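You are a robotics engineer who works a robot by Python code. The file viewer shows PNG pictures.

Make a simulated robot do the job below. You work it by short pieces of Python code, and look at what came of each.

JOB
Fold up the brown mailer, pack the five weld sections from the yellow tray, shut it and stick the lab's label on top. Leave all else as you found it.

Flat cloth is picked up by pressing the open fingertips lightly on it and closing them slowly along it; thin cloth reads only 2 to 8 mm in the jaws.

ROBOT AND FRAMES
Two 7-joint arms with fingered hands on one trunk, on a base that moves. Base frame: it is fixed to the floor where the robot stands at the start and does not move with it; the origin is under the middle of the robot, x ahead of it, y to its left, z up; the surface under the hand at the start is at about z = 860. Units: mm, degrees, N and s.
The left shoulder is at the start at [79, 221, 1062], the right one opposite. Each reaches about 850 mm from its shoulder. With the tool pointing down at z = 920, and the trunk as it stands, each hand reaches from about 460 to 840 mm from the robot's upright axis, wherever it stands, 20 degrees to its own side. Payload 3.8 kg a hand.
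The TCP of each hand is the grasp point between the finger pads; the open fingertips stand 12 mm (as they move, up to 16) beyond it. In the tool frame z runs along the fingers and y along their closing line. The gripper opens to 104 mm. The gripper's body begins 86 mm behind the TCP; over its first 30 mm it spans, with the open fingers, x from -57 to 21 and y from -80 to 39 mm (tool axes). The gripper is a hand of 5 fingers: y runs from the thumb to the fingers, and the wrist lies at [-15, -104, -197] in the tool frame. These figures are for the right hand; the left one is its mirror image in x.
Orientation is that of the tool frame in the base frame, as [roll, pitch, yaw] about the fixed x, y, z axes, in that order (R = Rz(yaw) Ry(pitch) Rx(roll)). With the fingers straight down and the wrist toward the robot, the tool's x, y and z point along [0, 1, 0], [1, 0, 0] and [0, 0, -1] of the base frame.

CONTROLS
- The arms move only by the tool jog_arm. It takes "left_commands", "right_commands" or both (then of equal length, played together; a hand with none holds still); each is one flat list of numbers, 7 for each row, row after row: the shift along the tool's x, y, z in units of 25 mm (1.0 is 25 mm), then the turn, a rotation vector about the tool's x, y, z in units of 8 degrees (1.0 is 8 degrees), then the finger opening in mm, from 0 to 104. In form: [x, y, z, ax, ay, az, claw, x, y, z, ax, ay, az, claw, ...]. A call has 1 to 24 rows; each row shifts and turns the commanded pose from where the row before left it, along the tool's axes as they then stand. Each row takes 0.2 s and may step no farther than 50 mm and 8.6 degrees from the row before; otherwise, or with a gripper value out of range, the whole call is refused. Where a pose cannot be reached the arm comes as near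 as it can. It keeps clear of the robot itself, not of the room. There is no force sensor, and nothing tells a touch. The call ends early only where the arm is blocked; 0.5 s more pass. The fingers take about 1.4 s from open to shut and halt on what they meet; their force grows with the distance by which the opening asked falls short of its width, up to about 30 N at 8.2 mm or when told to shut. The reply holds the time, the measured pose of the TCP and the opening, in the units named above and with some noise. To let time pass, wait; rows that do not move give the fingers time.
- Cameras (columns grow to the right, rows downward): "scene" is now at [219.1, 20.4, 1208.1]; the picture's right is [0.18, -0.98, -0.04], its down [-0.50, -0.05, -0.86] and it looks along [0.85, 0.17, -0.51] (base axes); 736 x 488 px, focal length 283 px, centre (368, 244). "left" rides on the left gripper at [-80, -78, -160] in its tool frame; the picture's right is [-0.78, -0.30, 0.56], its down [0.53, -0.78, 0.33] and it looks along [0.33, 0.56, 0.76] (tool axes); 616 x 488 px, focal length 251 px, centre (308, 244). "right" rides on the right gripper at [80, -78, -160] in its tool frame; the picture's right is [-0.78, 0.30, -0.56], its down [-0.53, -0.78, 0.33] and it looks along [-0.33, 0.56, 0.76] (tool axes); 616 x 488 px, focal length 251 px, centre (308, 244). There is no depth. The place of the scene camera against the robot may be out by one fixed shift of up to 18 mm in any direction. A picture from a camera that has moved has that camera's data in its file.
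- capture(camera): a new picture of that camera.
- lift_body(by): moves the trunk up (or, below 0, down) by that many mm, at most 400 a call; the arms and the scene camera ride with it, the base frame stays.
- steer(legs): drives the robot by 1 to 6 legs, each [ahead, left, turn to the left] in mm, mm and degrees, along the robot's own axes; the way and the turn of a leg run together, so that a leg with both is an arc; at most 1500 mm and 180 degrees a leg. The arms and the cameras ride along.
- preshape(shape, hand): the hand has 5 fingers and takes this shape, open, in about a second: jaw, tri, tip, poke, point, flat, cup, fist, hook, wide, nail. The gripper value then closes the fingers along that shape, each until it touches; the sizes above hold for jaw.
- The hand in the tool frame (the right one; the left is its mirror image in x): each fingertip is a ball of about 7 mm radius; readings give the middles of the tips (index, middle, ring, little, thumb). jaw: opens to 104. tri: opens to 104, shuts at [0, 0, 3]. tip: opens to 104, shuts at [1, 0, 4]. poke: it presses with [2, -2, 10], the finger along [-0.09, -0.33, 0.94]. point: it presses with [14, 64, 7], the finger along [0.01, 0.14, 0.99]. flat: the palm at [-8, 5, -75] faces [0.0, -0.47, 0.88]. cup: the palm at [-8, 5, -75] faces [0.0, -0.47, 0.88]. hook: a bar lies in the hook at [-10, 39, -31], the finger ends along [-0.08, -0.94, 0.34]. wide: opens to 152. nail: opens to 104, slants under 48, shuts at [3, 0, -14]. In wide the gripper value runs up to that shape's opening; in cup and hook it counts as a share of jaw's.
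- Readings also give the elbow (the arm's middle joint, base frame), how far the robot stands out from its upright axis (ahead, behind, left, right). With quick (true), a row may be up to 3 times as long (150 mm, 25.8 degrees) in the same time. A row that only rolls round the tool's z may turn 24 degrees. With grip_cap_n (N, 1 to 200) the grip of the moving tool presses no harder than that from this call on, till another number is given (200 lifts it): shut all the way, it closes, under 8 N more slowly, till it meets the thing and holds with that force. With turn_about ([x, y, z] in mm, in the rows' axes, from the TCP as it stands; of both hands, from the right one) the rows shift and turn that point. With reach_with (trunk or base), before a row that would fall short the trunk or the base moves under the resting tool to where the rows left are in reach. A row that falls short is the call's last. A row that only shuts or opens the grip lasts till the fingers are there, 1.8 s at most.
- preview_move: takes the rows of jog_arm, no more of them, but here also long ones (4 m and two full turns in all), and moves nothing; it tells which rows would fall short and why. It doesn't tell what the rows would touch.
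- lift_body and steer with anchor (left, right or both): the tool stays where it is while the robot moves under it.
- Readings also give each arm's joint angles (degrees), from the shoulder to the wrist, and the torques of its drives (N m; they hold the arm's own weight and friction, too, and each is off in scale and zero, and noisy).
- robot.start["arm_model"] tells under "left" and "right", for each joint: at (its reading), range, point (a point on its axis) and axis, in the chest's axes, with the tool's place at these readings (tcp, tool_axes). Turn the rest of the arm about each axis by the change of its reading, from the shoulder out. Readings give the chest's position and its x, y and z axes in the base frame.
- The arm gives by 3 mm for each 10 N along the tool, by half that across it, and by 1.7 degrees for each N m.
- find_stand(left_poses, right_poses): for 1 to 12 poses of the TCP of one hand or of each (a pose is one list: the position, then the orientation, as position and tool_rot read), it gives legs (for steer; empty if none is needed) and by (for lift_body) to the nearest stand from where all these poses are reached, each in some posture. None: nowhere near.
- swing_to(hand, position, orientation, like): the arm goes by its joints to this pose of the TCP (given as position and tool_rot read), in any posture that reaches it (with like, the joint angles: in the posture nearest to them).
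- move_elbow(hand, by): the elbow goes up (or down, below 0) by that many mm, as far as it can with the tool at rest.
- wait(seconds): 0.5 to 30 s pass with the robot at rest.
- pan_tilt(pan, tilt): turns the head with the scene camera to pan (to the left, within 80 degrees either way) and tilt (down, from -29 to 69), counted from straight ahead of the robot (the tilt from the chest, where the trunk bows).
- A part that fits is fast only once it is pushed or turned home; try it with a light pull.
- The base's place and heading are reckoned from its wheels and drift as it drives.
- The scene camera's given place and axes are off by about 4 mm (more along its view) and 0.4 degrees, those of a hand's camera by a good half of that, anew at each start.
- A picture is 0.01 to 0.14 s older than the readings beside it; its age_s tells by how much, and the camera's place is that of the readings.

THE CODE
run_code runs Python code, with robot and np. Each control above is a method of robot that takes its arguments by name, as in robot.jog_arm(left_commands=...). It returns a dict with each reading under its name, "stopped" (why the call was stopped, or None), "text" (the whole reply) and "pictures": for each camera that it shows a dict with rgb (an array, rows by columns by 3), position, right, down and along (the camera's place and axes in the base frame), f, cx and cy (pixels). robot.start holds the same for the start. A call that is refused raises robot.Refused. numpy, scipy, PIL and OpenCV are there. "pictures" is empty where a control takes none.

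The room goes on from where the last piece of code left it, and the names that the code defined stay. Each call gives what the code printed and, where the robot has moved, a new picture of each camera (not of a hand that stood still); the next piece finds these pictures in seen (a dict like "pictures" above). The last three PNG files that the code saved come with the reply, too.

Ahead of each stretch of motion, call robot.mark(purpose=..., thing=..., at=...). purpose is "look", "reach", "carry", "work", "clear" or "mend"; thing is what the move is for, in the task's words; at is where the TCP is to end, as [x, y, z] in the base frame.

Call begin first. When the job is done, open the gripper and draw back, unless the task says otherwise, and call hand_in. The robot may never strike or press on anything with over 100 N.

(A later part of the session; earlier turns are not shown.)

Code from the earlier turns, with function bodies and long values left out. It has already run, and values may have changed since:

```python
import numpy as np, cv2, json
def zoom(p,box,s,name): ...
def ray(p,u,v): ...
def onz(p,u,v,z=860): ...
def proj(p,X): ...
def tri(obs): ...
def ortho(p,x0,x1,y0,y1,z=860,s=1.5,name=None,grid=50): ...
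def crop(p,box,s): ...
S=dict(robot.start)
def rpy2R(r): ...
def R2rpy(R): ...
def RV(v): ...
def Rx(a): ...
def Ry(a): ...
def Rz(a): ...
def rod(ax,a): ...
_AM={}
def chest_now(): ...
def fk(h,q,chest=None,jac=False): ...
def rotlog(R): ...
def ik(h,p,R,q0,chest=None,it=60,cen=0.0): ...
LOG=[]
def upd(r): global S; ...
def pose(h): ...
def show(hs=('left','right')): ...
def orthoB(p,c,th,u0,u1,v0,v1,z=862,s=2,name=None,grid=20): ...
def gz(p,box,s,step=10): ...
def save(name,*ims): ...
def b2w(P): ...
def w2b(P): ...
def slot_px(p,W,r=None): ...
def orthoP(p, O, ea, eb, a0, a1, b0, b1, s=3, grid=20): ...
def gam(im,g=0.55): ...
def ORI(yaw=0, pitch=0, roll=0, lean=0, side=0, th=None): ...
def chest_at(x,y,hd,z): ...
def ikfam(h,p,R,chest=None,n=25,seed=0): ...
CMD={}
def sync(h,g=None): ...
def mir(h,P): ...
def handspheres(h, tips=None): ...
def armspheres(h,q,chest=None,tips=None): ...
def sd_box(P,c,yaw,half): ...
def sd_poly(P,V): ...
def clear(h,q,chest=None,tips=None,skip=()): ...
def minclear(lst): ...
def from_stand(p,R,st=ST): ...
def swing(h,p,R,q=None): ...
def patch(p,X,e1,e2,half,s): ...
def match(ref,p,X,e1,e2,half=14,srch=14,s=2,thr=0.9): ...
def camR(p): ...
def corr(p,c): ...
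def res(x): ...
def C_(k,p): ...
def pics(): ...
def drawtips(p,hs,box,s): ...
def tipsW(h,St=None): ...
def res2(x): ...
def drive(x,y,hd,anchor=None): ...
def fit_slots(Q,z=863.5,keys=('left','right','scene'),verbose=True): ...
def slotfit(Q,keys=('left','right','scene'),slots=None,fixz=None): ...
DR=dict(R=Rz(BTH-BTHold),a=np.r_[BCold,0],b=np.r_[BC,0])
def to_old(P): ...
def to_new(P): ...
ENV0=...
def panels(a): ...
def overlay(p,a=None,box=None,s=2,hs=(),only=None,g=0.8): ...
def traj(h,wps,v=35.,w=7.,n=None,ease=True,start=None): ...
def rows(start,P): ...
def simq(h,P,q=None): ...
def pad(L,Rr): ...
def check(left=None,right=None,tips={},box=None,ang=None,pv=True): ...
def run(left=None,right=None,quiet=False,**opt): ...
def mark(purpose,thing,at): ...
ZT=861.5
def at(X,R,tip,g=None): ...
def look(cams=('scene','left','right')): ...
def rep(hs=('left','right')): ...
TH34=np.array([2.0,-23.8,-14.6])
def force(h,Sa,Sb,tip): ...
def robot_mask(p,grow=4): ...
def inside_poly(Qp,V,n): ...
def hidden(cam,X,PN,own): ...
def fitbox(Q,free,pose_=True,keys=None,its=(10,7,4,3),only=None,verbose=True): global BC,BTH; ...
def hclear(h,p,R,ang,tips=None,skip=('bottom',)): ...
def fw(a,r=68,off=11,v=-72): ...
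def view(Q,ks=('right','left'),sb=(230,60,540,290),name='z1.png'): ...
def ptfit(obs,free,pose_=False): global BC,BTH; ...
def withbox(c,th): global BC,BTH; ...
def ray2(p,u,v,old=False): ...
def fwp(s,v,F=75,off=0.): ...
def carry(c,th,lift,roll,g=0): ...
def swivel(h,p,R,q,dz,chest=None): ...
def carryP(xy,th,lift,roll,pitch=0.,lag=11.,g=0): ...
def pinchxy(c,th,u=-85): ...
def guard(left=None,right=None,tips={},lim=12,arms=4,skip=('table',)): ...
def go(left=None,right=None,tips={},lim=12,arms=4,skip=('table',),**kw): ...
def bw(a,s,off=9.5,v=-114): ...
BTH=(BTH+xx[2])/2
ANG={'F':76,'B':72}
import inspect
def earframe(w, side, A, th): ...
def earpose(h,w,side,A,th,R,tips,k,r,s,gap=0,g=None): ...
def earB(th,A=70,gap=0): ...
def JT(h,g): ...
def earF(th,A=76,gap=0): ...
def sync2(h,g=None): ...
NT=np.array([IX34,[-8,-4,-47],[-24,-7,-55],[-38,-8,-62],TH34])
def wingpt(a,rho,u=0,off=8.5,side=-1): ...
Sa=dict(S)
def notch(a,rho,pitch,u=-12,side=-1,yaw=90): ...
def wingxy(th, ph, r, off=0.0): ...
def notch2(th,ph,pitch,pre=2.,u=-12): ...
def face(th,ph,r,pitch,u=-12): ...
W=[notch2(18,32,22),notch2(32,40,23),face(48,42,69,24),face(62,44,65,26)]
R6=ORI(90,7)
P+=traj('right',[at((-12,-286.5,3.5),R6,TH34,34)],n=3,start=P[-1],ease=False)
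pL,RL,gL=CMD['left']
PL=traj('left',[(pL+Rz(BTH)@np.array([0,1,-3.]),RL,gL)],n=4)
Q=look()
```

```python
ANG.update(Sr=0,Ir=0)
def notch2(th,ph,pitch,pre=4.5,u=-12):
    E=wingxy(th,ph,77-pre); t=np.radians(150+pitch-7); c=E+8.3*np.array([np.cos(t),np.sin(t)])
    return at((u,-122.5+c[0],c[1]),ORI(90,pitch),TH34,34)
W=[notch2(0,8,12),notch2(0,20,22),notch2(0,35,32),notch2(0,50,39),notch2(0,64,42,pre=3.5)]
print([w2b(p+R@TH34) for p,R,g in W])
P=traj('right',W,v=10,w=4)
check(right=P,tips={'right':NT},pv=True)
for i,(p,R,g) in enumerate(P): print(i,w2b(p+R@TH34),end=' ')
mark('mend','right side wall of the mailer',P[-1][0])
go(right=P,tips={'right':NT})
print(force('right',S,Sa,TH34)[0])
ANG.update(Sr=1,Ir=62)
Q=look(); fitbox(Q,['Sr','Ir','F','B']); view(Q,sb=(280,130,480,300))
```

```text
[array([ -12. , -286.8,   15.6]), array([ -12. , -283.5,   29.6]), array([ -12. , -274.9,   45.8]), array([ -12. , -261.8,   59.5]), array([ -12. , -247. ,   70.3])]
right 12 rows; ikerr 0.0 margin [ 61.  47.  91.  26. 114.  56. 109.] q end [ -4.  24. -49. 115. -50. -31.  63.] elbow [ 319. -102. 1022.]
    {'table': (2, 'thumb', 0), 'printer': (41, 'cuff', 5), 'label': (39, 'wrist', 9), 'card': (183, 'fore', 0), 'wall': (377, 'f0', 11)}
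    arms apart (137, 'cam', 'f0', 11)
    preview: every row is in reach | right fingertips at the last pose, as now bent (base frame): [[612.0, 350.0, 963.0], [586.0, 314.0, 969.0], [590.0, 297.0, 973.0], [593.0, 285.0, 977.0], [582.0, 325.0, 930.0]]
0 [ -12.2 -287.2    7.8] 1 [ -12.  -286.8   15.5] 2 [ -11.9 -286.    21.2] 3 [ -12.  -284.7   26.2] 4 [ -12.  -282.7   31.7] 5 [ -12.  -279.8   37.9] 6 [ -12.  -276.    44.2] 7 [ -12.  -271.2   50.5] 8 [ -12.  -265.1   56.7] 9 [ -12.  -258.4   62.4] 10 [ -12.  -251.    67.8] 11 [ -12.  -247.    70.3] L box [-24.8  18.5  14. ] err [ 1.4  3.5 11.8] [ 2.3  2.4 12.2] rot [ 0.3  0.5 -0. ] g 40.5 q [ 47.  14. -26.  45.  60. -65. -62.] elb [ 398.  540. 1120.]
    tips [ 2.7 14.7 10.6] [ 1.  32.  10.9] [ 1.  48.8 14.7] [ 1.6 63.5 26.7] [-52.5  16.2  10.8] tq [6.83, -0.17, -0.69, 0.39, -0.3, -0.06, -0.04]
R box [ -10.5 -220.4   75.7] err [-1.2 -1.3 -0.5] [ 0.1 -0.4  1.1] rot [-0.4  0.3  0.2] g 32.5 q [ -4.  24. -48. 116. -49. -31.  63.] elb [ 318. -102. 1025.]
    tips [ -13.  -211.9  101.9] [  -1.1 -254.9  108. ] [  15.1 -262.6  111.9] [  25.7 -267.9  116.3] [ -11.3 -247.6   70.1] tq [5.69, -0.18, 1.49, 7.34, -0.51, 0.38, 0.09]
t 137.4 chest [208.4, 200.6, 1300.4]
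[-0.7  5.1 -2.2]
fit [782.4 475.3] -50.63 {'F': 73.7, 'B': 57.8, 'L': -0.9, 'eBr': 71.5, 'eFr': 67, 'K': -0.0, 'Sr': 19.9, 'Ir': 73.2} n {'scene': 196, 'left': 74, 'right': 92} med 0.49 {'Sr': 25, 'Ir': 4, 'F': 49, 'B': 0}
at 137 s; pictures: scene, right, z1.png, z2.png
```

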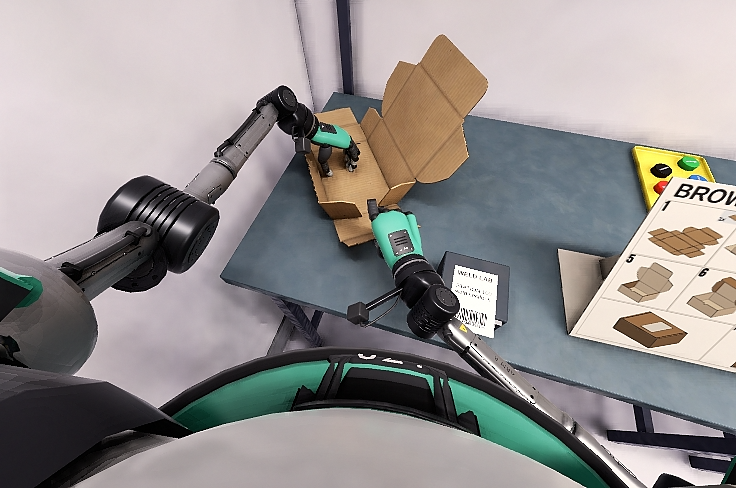

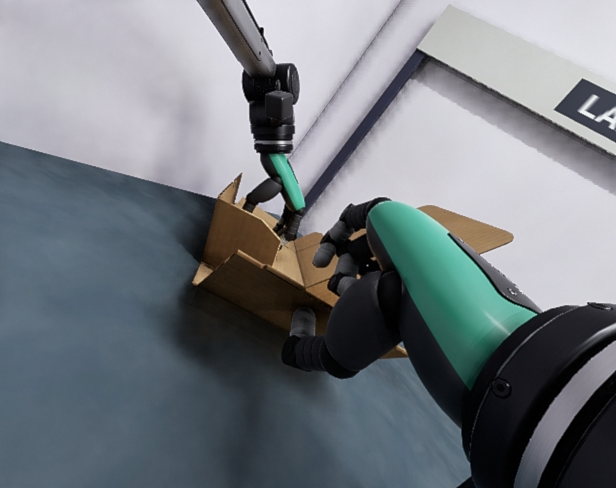

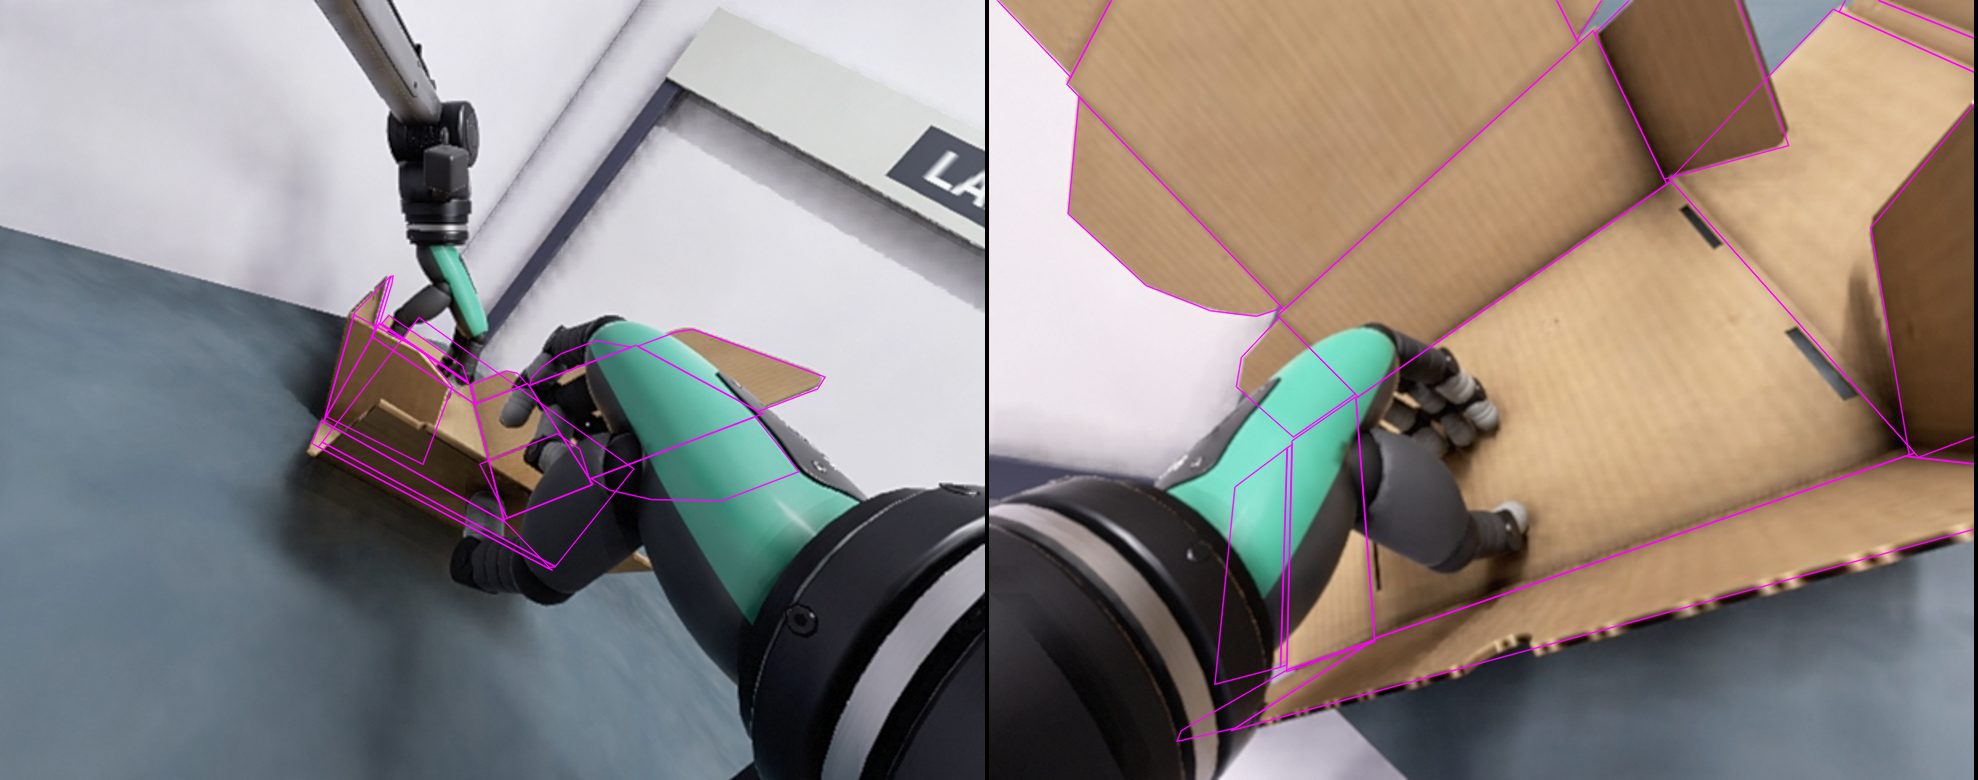

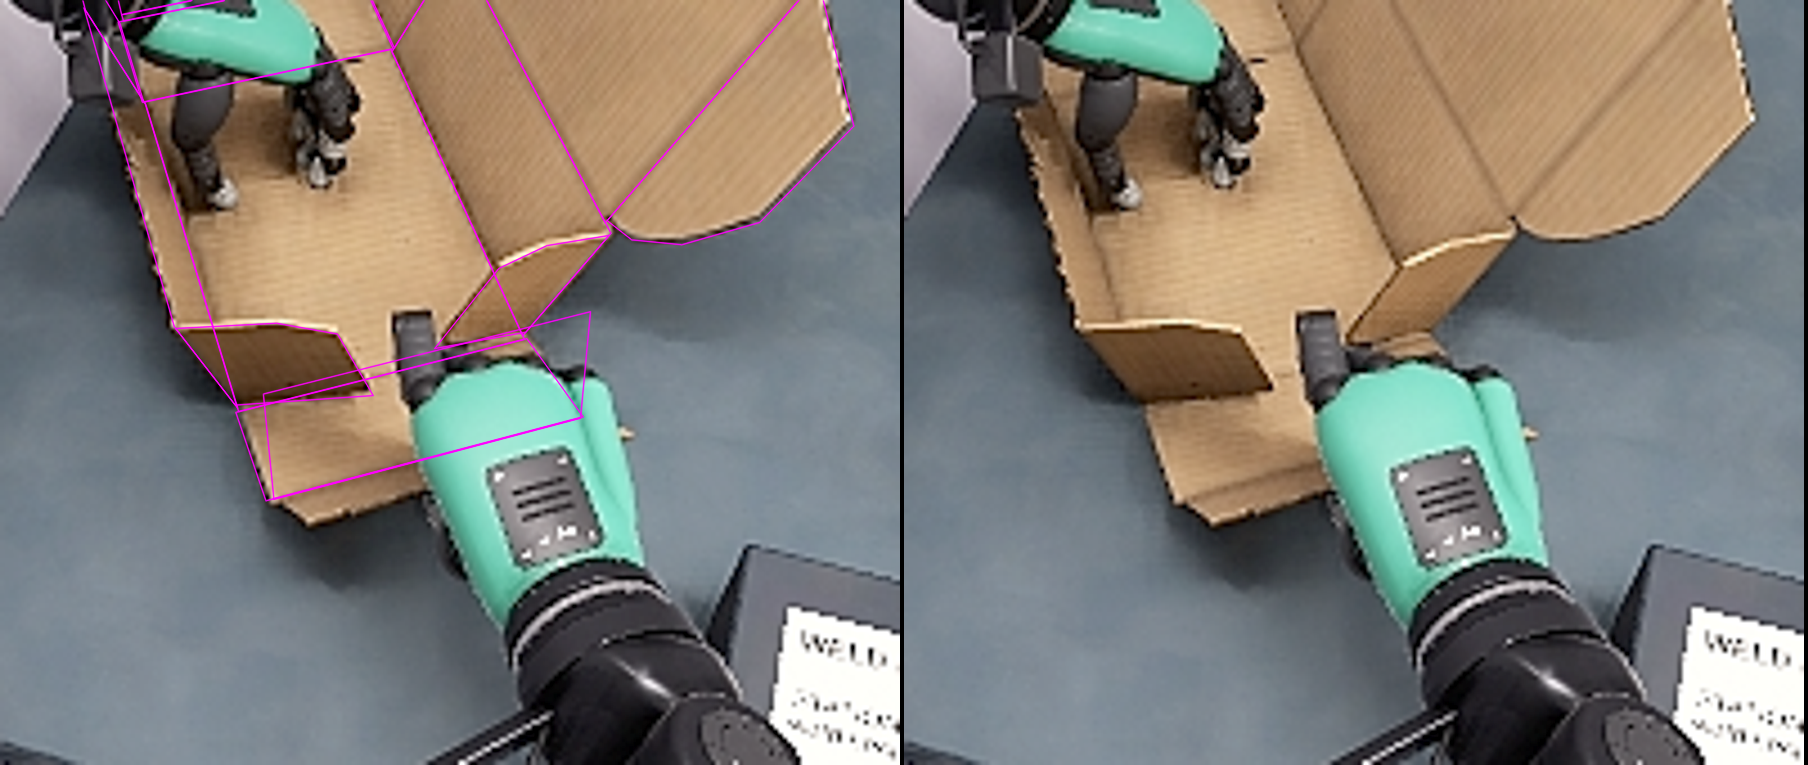

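```python
ANG.update(Sr=19,Ir=45)
ptfit([(Q['right'],'Ir',(1,1,0),(238.5,251.5)),(Q['scene'],'Ir',(1,1,0),(280+308/4.5,130+522/4.5)),(Q['right'],'Sr',(1,1,0),(193,283))],['Sr','Ir'])
fitbox(Q,['Sr','Ir'],pose_=False,its=(4,3)); view(Q,sb=None)
def thumb_r(h='right',k=4,side=-1):
    T=w2b(tipsW(h))[k]; sfx='r' if side<0 else 'l'; th,ph=ANG['S'+sfx],ANG['I'+sfx]; s=np.radians(th+ph)
    y=np.array([122.5-side*T[1],T[2]])-wingxy(th,ph,0); return y@[-np.cos(s),np.sin(s)],y@[-np.sin(s),-np.cos(s)]
print(thumb_r())
```

```text
ptfit [782.4 475.3] -50.63 {'F': 73.7, 'B': 57.8, 'L': -0.9, 'eBr': 71.5, 'eFr': 67, 'K': -0.0, 'Sr': 16.7, 'Ir': 35.2} [-2.8 -1.9 -1.7  1.2 -1.6 -1.4]
fit [782.4 475.3] -50.63 {'F': 73.7, 'B': 57.8, 'L': -0.9, 'eBr': 71.5, 'eFr': 67, 'K': -0.0, 'Sr': 19.6, 'Ir': 30.4} n {'scene': 216, 'left': 78, 'right': 106} med 0.5 {'Sr': 28, 'Ir': 23}
(np.float64(58.83868552573098), np.float64(11.28005850310423))
at 137 s; pictures: z1.png
```

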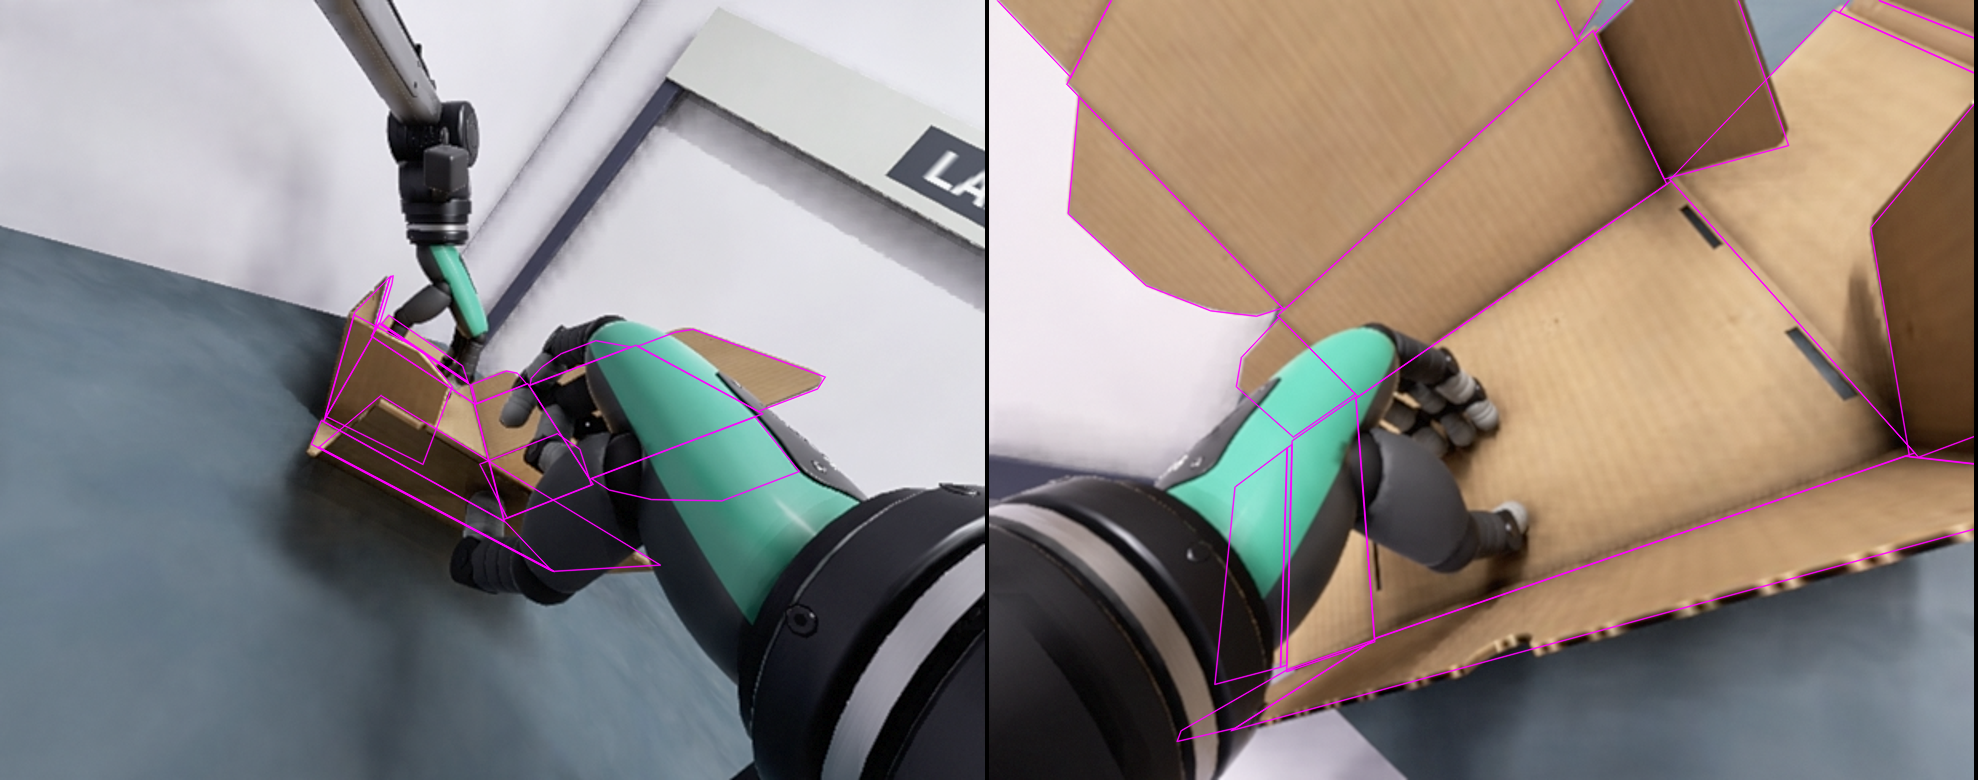

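```python
def face(th,ph,r,pitch,u=-12):
    c=wingxy(th,ph,r,9.5); return at((u,-122.5+c[0],c[1]),ORI(90,pitch),TH34,34)
W=[face(34,35,57,41),face(50,39,55,39),face(65,42,53,37),face(78,44,52,35)]
P=traj('right',W,v=18,w=4)
check(right=P,tips={'right':NT},pv=False)
mark('work','right side wall of the mailer',P[-1][0])
go(right=P,tips={'right':NT})
ANG.update(Sr=72,Ir=52,eFr=82,eBr=80)
Q=look(); view(Q,sb=(280,100,480,280))
```

```text
right 10 rows; ikerr 0.0 margin [ 63.  36.  94.  28. 116.  70. 111.] q end [ 25.  13. -53. 101. -17. -45.  45.] elbow [ 440.  -12. 1041.]
    {'table': (71, 'thumb', 0), 'printer': (53, 'wrist', 0), 'label': (48, 'wrist', 0), 'card': (144, 'upper', 9), 'wall': (298, 'f0', 9)}
    arms apart (58, 'cam', 'f0', 8)
L box [-24.8  18.1  13.7] err [ 1.5  3.2 11.9] [ 1.   2.5 11.5] rot [ 0.2  0.5 -0. ] g 40.2 q [ 47.  14. -26.  45.  60. -65. -61.] elb [ 398.  542. 1122.]
    tips [ 2.7 14.4 10.3] [ 1.5 32.9 10.2] [ 1.  48.4 14.3] [ 1.6 63.2 26.3] [-52.5  15.8  10.4] tq [6.8, -0.2, -0.7, 0.15, -0.43, -0.02, -0.1]
R box [-11.  -90.6 134.9] err [-0.9  0.1 -0.8] [-1.2 -0.6 -0.4] rot [0.1 0.2 0. ] g 33.7 q [ 25.  13. -52. 101. -17. -44.  45.] elb [ 440.  -10. 1038.]
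    tips [-13.6 -79.1 160. ] [  -2.3 -119.4  171.3] [  14.4 -128.5  175.7] [  24.9 -133.3  180.8] [ -12.7 -118.2  133.1] tq [11.13, -1.94, 3.35, 6.02, -0.43, 0.58, 0.08]
t 140.6 chest [207.4, 201.1, 1298.3]
at 141 s; pictures: scene, right, z1.png, z2.png
```

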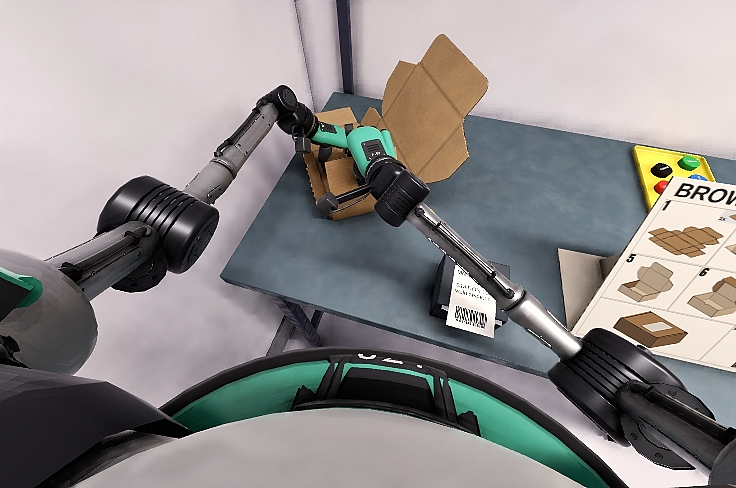

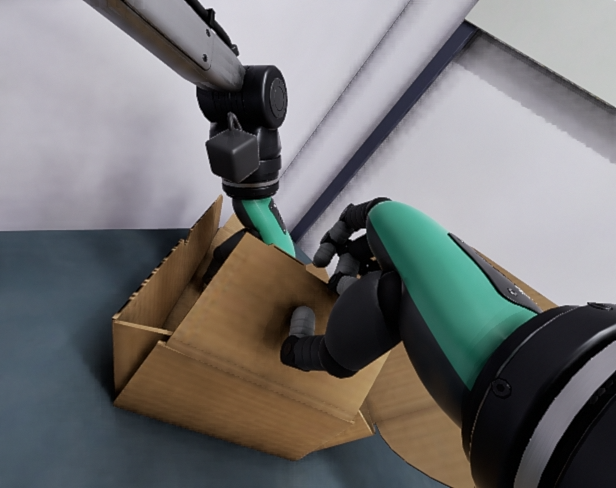

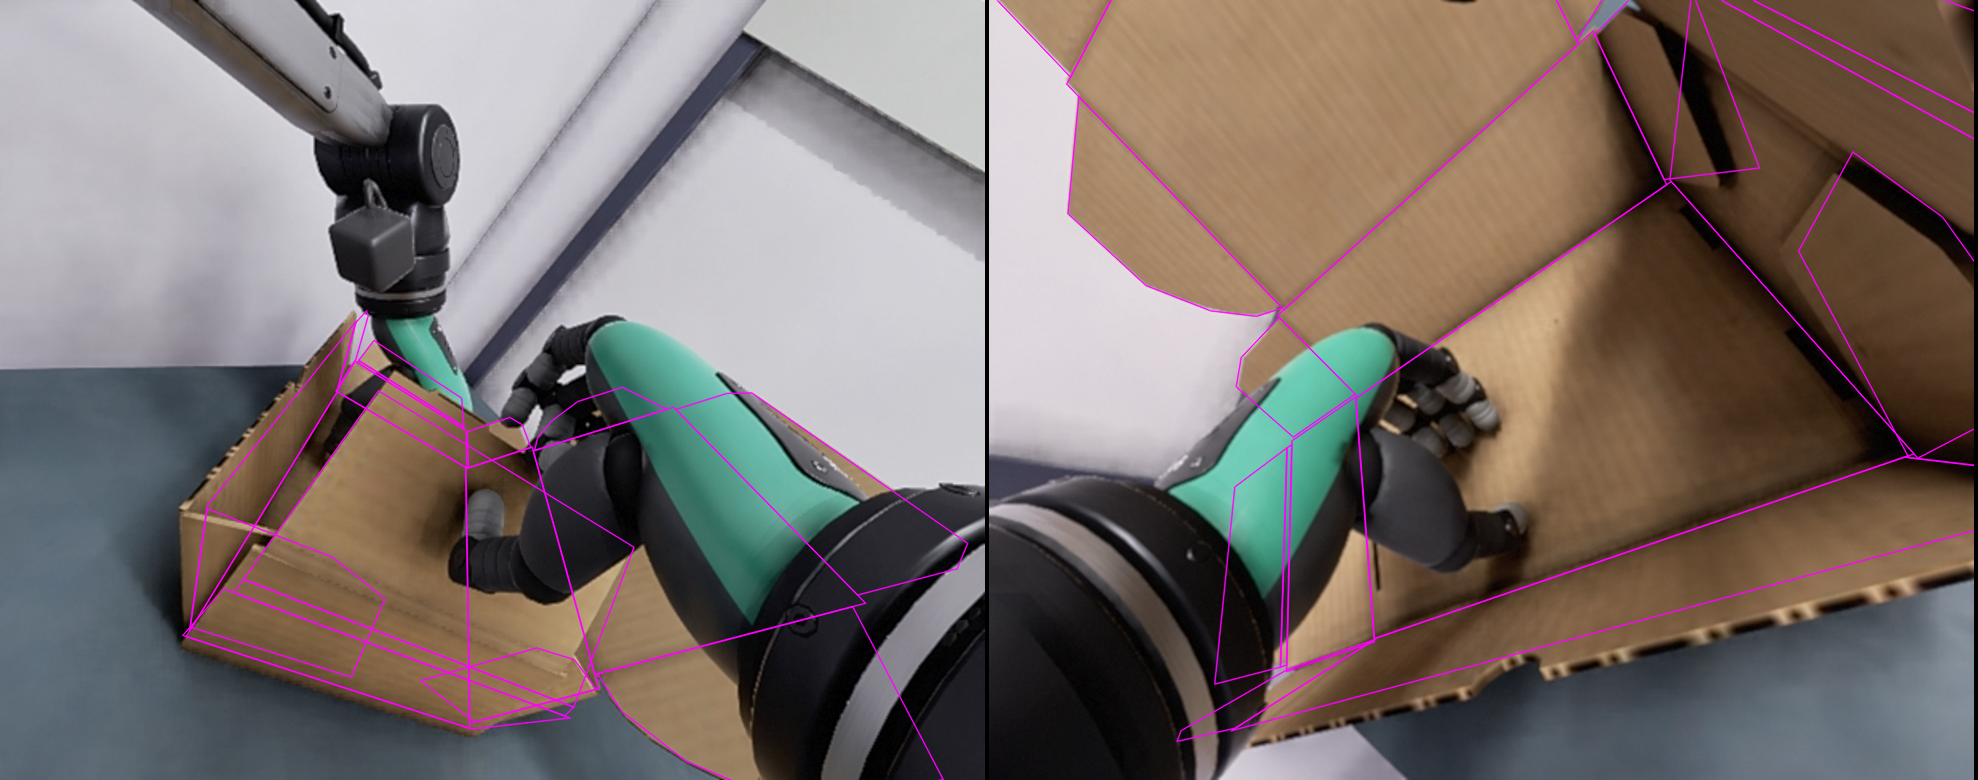

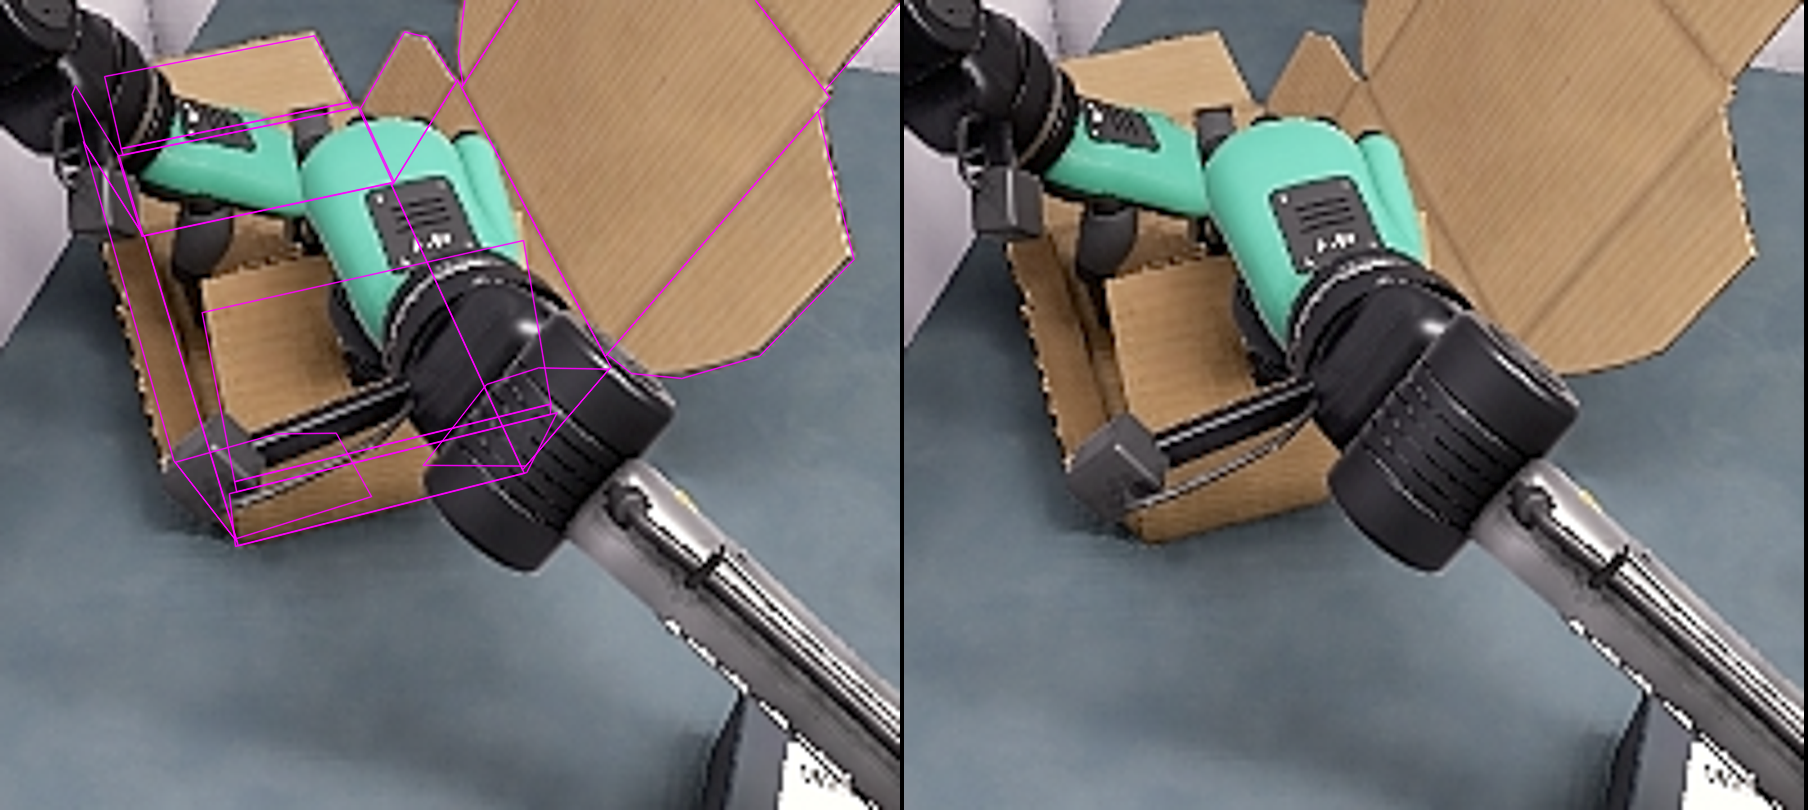

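```python
ANG.update(Sr=85,Ir=35,eFr=88,eBr=88,F=66)
fitbox(Q,['Sr','Ir','F','B']); print(thumb_r())
view(Q,sb=None)
save('z2.png',gam(crop(Q['right'],(100,270,400,480),3.2),.6),gam(crop(Q['left'],(360,0,616,300),3),.45))
```

```text
fit [783.3 474.3] -50.5 {'F': 68.3, 'B': 57.9, 'L': -0.9, 'eBr': 88, 'eFr': 88, 'K': -0.0, 'Sr': 85.7, 'Ir': 27.7} n {'scene': 161, 'left': 86, 'right': 94} med 0.59 {'Sr': 11, 'Ir': 16, 'F': 59, 'B': 0}
(np.float64(46.6350010490338), np.float64(9.892381153458754))
at 141 s; pictures: z1.png, z2.png
```

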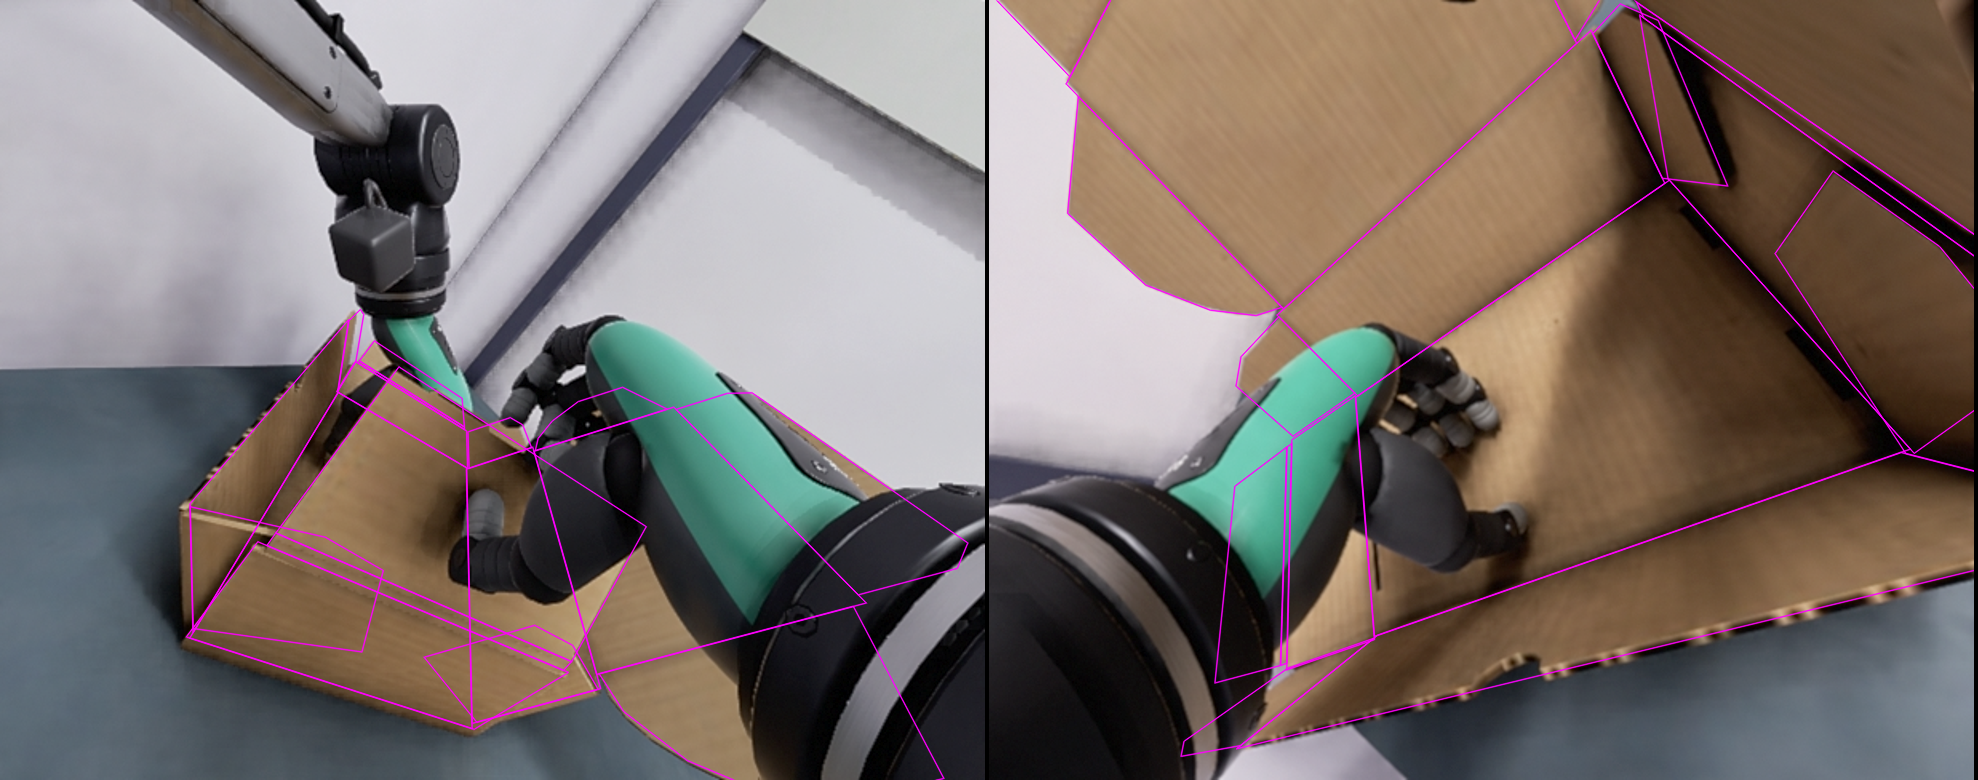

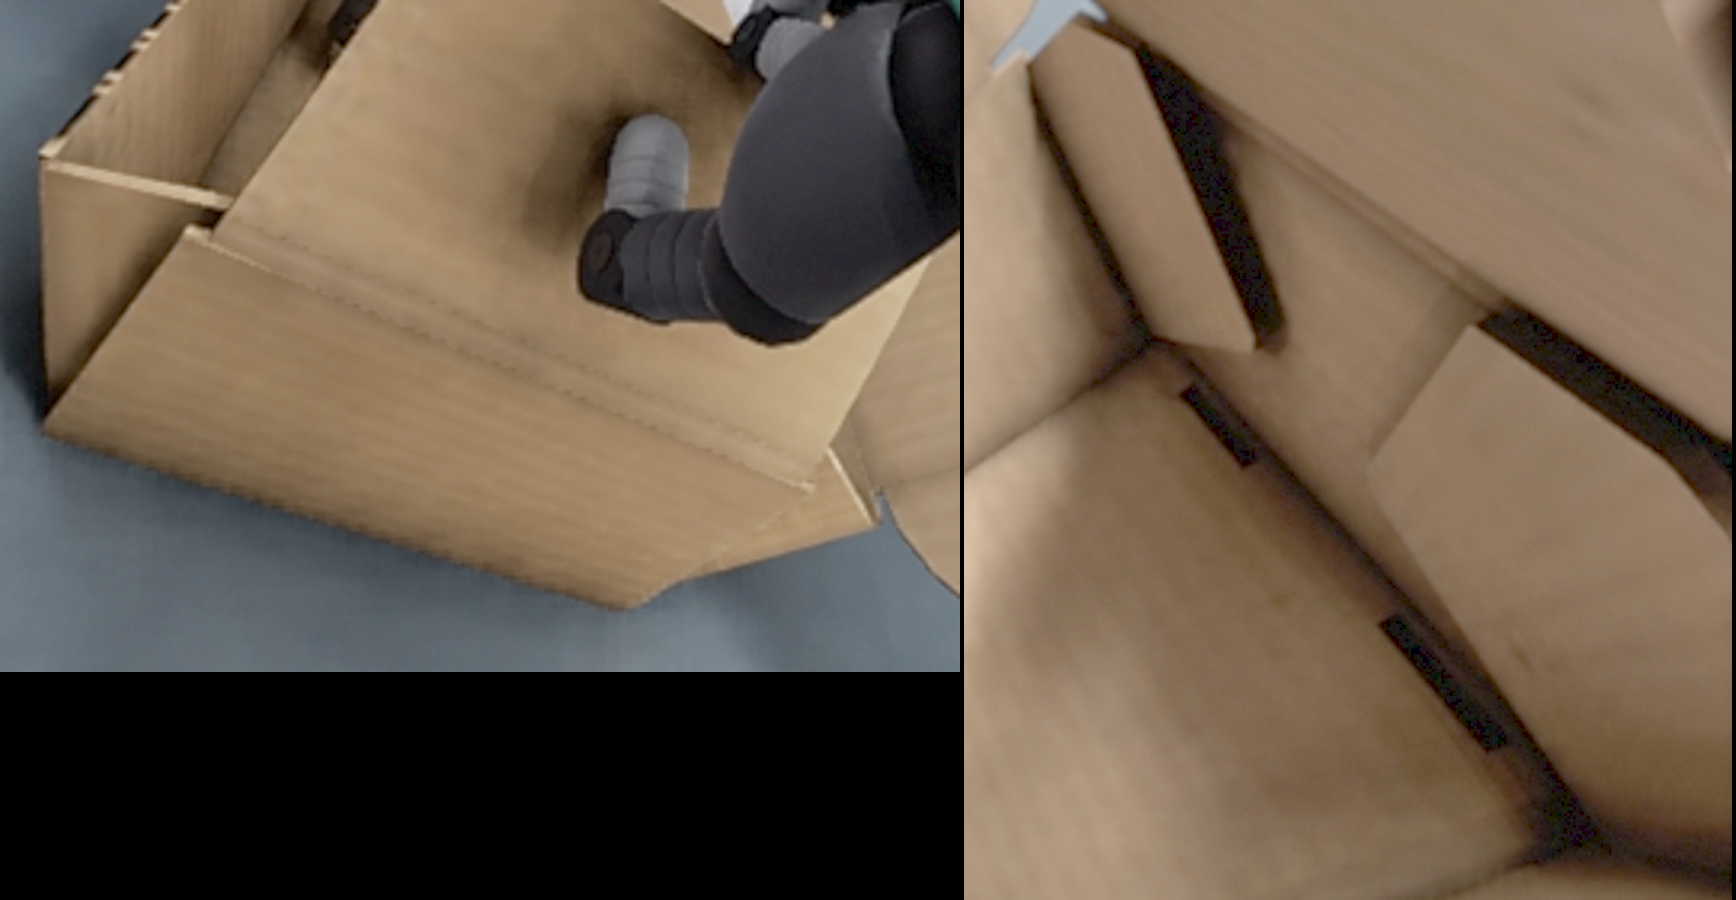

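```python
print({k:v for k,v in S.items() if 'stand' in k or 'out' in k or 'reach' in k})
print([k for k in S.keys()])
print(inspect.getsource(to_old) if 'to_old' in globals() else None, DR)
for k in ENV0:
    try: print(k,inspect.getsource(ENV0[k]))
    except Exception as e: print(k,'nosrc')
for l in LOG:
    if 60<l['t']<100: print(l['t'],l['left_grip_width'],np.round(l['left_fingertips']).tolist())
save('z1.png',gam(gz(Q['scene'],(420,235,530,345),8),.55))
```

```text
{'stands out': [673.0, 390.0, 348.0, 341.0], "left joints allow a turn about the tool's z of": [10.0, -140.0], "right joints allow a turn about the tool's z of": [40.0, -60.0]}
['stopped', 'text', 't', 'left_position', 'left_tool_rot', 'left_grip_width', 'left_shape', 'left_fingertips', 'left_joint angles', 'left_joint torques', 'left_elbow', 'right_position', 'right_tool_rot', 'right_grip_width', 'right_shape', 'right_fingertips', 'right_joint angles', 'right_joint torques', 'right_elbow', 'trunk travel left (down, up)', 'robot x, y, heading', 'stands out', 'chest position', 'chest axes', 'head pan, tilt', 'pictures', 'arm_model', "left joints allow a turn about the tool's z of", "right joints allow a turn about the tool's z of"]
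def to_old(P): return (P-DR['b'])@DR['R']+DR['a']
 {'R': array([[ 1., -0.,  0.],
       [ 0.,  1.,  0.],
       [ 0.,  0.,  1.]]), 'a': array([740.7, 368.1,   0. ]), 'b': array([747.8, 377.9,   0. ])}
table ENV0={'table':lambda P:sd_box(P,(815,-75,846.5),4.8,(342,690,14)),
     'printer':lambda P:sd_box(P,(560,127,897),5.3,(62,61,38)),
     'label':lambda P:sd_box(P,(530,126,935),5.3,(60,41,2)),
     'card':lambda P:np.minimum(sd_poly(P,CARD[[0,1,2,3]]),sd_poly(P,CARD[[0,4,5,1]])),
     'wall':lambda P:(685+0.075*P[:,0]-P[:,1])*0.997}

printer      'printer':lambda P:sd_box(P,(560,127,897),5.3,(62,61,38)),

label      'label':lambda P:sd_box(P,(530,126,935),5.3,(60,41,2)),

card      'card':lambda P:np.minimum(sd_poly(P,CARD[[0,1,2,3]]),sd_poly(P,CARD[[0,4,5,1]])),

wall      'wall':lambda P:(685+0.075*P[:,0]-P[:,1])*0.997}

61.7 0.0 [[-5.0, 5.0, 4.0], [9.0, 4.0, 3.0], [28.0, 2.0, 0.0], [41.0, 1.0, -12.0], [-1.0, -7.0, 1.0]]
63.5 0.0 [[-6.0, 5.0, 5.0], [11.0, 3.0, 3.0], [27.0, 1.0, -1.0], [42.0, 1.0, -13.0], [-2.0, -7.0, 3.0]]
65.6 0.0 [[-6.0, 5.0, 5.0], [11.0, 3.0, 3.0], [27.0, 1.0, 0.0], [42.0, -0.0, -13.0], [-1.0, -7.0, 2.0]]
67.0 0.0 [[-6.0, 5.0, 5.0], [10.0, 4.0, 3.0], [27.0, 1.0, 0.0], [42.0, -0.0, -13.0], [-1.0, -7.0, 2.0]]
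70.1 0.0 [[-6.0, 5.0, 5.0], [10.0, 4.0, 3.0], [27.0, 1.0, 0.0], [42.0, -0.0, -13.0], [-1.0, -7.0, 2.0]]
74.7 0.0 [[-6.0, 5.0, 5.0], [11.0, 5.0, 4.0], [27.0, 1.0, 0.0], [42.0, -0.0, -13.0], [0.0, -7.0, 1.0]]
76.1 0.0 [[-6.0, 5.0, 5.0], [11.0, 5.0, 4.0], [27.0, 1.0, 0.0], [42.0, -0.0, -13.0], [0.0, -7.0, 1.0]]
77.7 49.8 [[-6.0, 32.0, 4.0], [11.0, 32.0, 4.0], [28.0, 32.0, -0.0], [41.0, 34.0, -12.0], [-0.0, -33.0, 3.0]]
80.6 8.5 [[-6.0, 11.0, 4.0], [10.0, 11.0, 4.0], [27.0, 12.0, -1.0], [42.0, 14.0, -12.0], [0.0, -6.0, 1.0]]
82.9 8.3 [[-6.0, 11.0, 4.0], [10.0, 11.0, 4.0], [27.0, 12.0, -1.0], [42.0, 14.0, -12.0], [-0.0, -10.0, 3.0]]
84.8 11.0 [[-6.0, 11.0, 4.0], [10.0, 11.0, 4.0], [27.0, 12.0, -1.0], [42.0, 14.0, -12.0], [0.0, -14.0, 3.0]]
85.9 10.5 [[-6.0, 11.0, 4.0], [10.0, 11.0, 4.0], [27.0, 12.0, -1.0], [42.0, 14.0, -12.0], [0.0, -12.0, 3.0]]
at 141 s; pictures: z1.png
```

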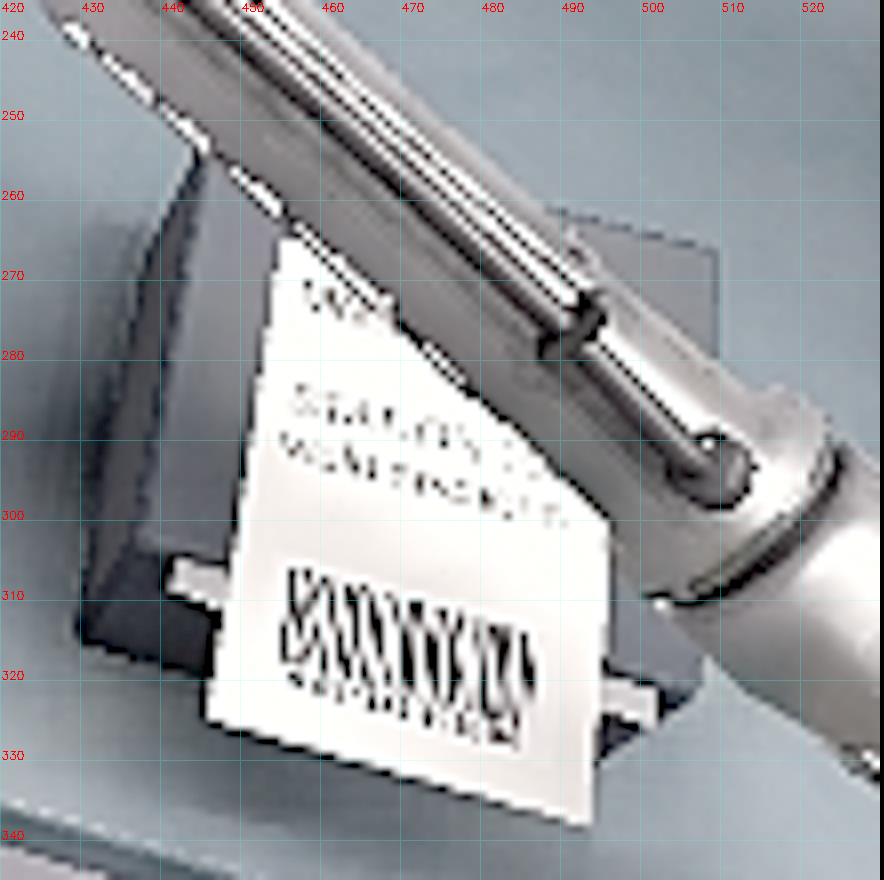

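```python
for l in LOG[::4]: print(l['t'],l['stands out'],l['robot x, y, heading'],l['chest position'][2])
p=Q['scene']
print('top near-left',onz(p,(436.5,303.5),935),'bottom near-left',onz(p,(429.5,314.5),ZT),'top far-left',onz(p,(445.5,252),935),'bottom far-left',onz(p,(437,271),ZT),'top far right',onz(p,(509.7,266.5),935))
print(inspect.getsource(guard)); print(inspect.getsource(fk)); print(_AM['right']['rng'],_AM['left']['rng'])
```

```text
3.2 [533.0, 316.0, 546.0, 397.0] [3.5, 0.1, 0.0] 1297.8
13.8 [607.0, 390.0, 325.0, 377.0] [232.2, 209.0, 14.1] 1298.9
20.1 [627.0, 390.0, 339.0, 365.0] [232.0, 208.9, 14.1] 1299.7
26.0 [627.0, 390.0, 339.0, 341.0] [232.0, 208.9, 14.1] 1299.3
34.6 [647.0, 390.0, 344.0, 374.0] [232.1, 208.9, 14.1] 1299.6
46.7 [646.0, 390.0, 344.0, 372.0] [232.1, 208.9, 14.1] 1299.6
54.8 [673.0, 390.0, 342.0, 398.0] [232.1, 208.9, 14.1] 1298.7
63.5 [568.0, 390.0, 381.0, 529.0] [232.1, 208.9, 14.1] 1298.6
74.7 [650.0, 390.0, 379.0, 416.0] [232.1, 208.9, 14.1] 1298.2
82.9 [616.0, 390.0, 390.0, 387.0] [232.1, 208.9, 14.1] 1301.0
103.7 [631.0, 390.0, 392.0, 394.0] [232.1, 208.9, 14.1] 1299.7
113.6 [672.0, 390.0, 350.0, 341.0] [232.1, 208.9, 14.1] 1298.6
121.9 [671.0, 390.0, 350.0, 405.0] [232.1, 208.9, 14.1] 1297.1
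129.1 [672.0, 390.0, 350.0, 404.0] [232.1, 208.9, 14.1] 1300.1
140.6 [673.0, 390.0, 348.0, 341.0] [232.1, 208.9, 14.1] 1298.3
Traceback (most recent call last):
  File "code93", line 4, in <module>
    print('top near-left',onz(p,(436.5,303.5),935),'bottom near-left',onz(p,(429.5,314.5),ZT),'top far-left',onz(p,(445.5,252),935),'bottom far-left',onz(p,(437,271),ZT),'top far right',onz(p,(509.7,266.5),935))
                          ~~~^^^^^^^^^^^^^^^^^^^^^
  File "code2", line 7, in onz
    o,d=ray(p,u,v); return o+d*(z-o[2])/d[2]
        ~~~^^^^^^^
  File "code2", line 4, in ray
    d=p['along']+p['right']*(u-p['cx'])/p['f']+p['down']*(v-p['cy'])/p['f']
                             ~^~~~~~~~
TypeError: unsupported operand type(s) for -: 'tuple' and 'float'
at 141 s; pictures: none, as the robot has not moved
```

```python
p=Q['scene']
print('top near-left',onz(p,436.5,303.5,935),'bottom near-left',onz(p,429.5,314.5,ZT),'top far-left',onz(p,445.5,252,935),'bottom far-left',onz(p,437,271,ZT),'top far right',onz(p,509.7,266.5,935))
print(_AM['right']['rng'].T,_AM['left']['rng'].T)
print(robot.start['stands out'], S['text'][-900:])
```

```text
top near-left [504.1 188.1 935. ] bottom near-left [507.4 187.7 861.5] top far-left [609.2 198.7 935. ] bottom far-left [603.8 198.4 861.5] top far right [623.4  81.3 935. ]
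[[ -66.  -23. -147.    2. -164. -115. -172.]
 [ 170.  147.  147.  144.  164.  115.  172.]] [[ -66.  -23. -147.    2. -164. -115. -172.]
 [ 170.  147.  147.  144.  164.  115.  172.]]
[532.0, 316.0, 547.0, 389.0] 1], [28.0, 60.1, -0.2], [43.3, 56.5, -19.2], [0.2, -58.8, 2.7]]
left_joint angles: [17.8, 57.8, 48.0, 124.3, 72.5, -112.5, 9.3]
left_joint torques: [5.89, 10.3, 3.47, 0.57, -0.06, 0.8, 0.03]
left_elbow: [106.1, 479.6, 926.2]
right_position: [454.8, -14.3, 1066.7]
right_tool_rot: [179.9, 0.0, 90.0]
right_grip_width: 103.7
right_shape: jaw
right_fingertips: [[5.9, 58.0, 3.7], [-11.1, 59.5, 3.6], [-28.4, 58.5, -0.7], [-43.2, 56.9, -18.9], [-0.1, -59.5, 2.3]]
right_joint angles: [112.8, 25.6, -62.3, 113.8, -108.9, 112.4, -101.9]
right_joint torques: [13.27, 1.52, 6.44, -1.45, -0.7, -0.3, 0.12]
right_elbow: [348.3, -325.4, 1117.2]
trunk travel left (down, up): [-150.0, 306.0]
robot x, y, heading: [3.5, 0.1, 0.0]
stands out: [532.0, 316.0, 547.0, 389.0]
chest position: [39.3, 0.2, 1072.0]
chest axes: [[0.97, 0.0, -0.243], [0.0, 1.0, -0.0001], [0.243, 0.0001, 0.97]]
head pan, tilt: [10.5, 16.6]
at 141 s; pictures: none, as the robot has not moved
```

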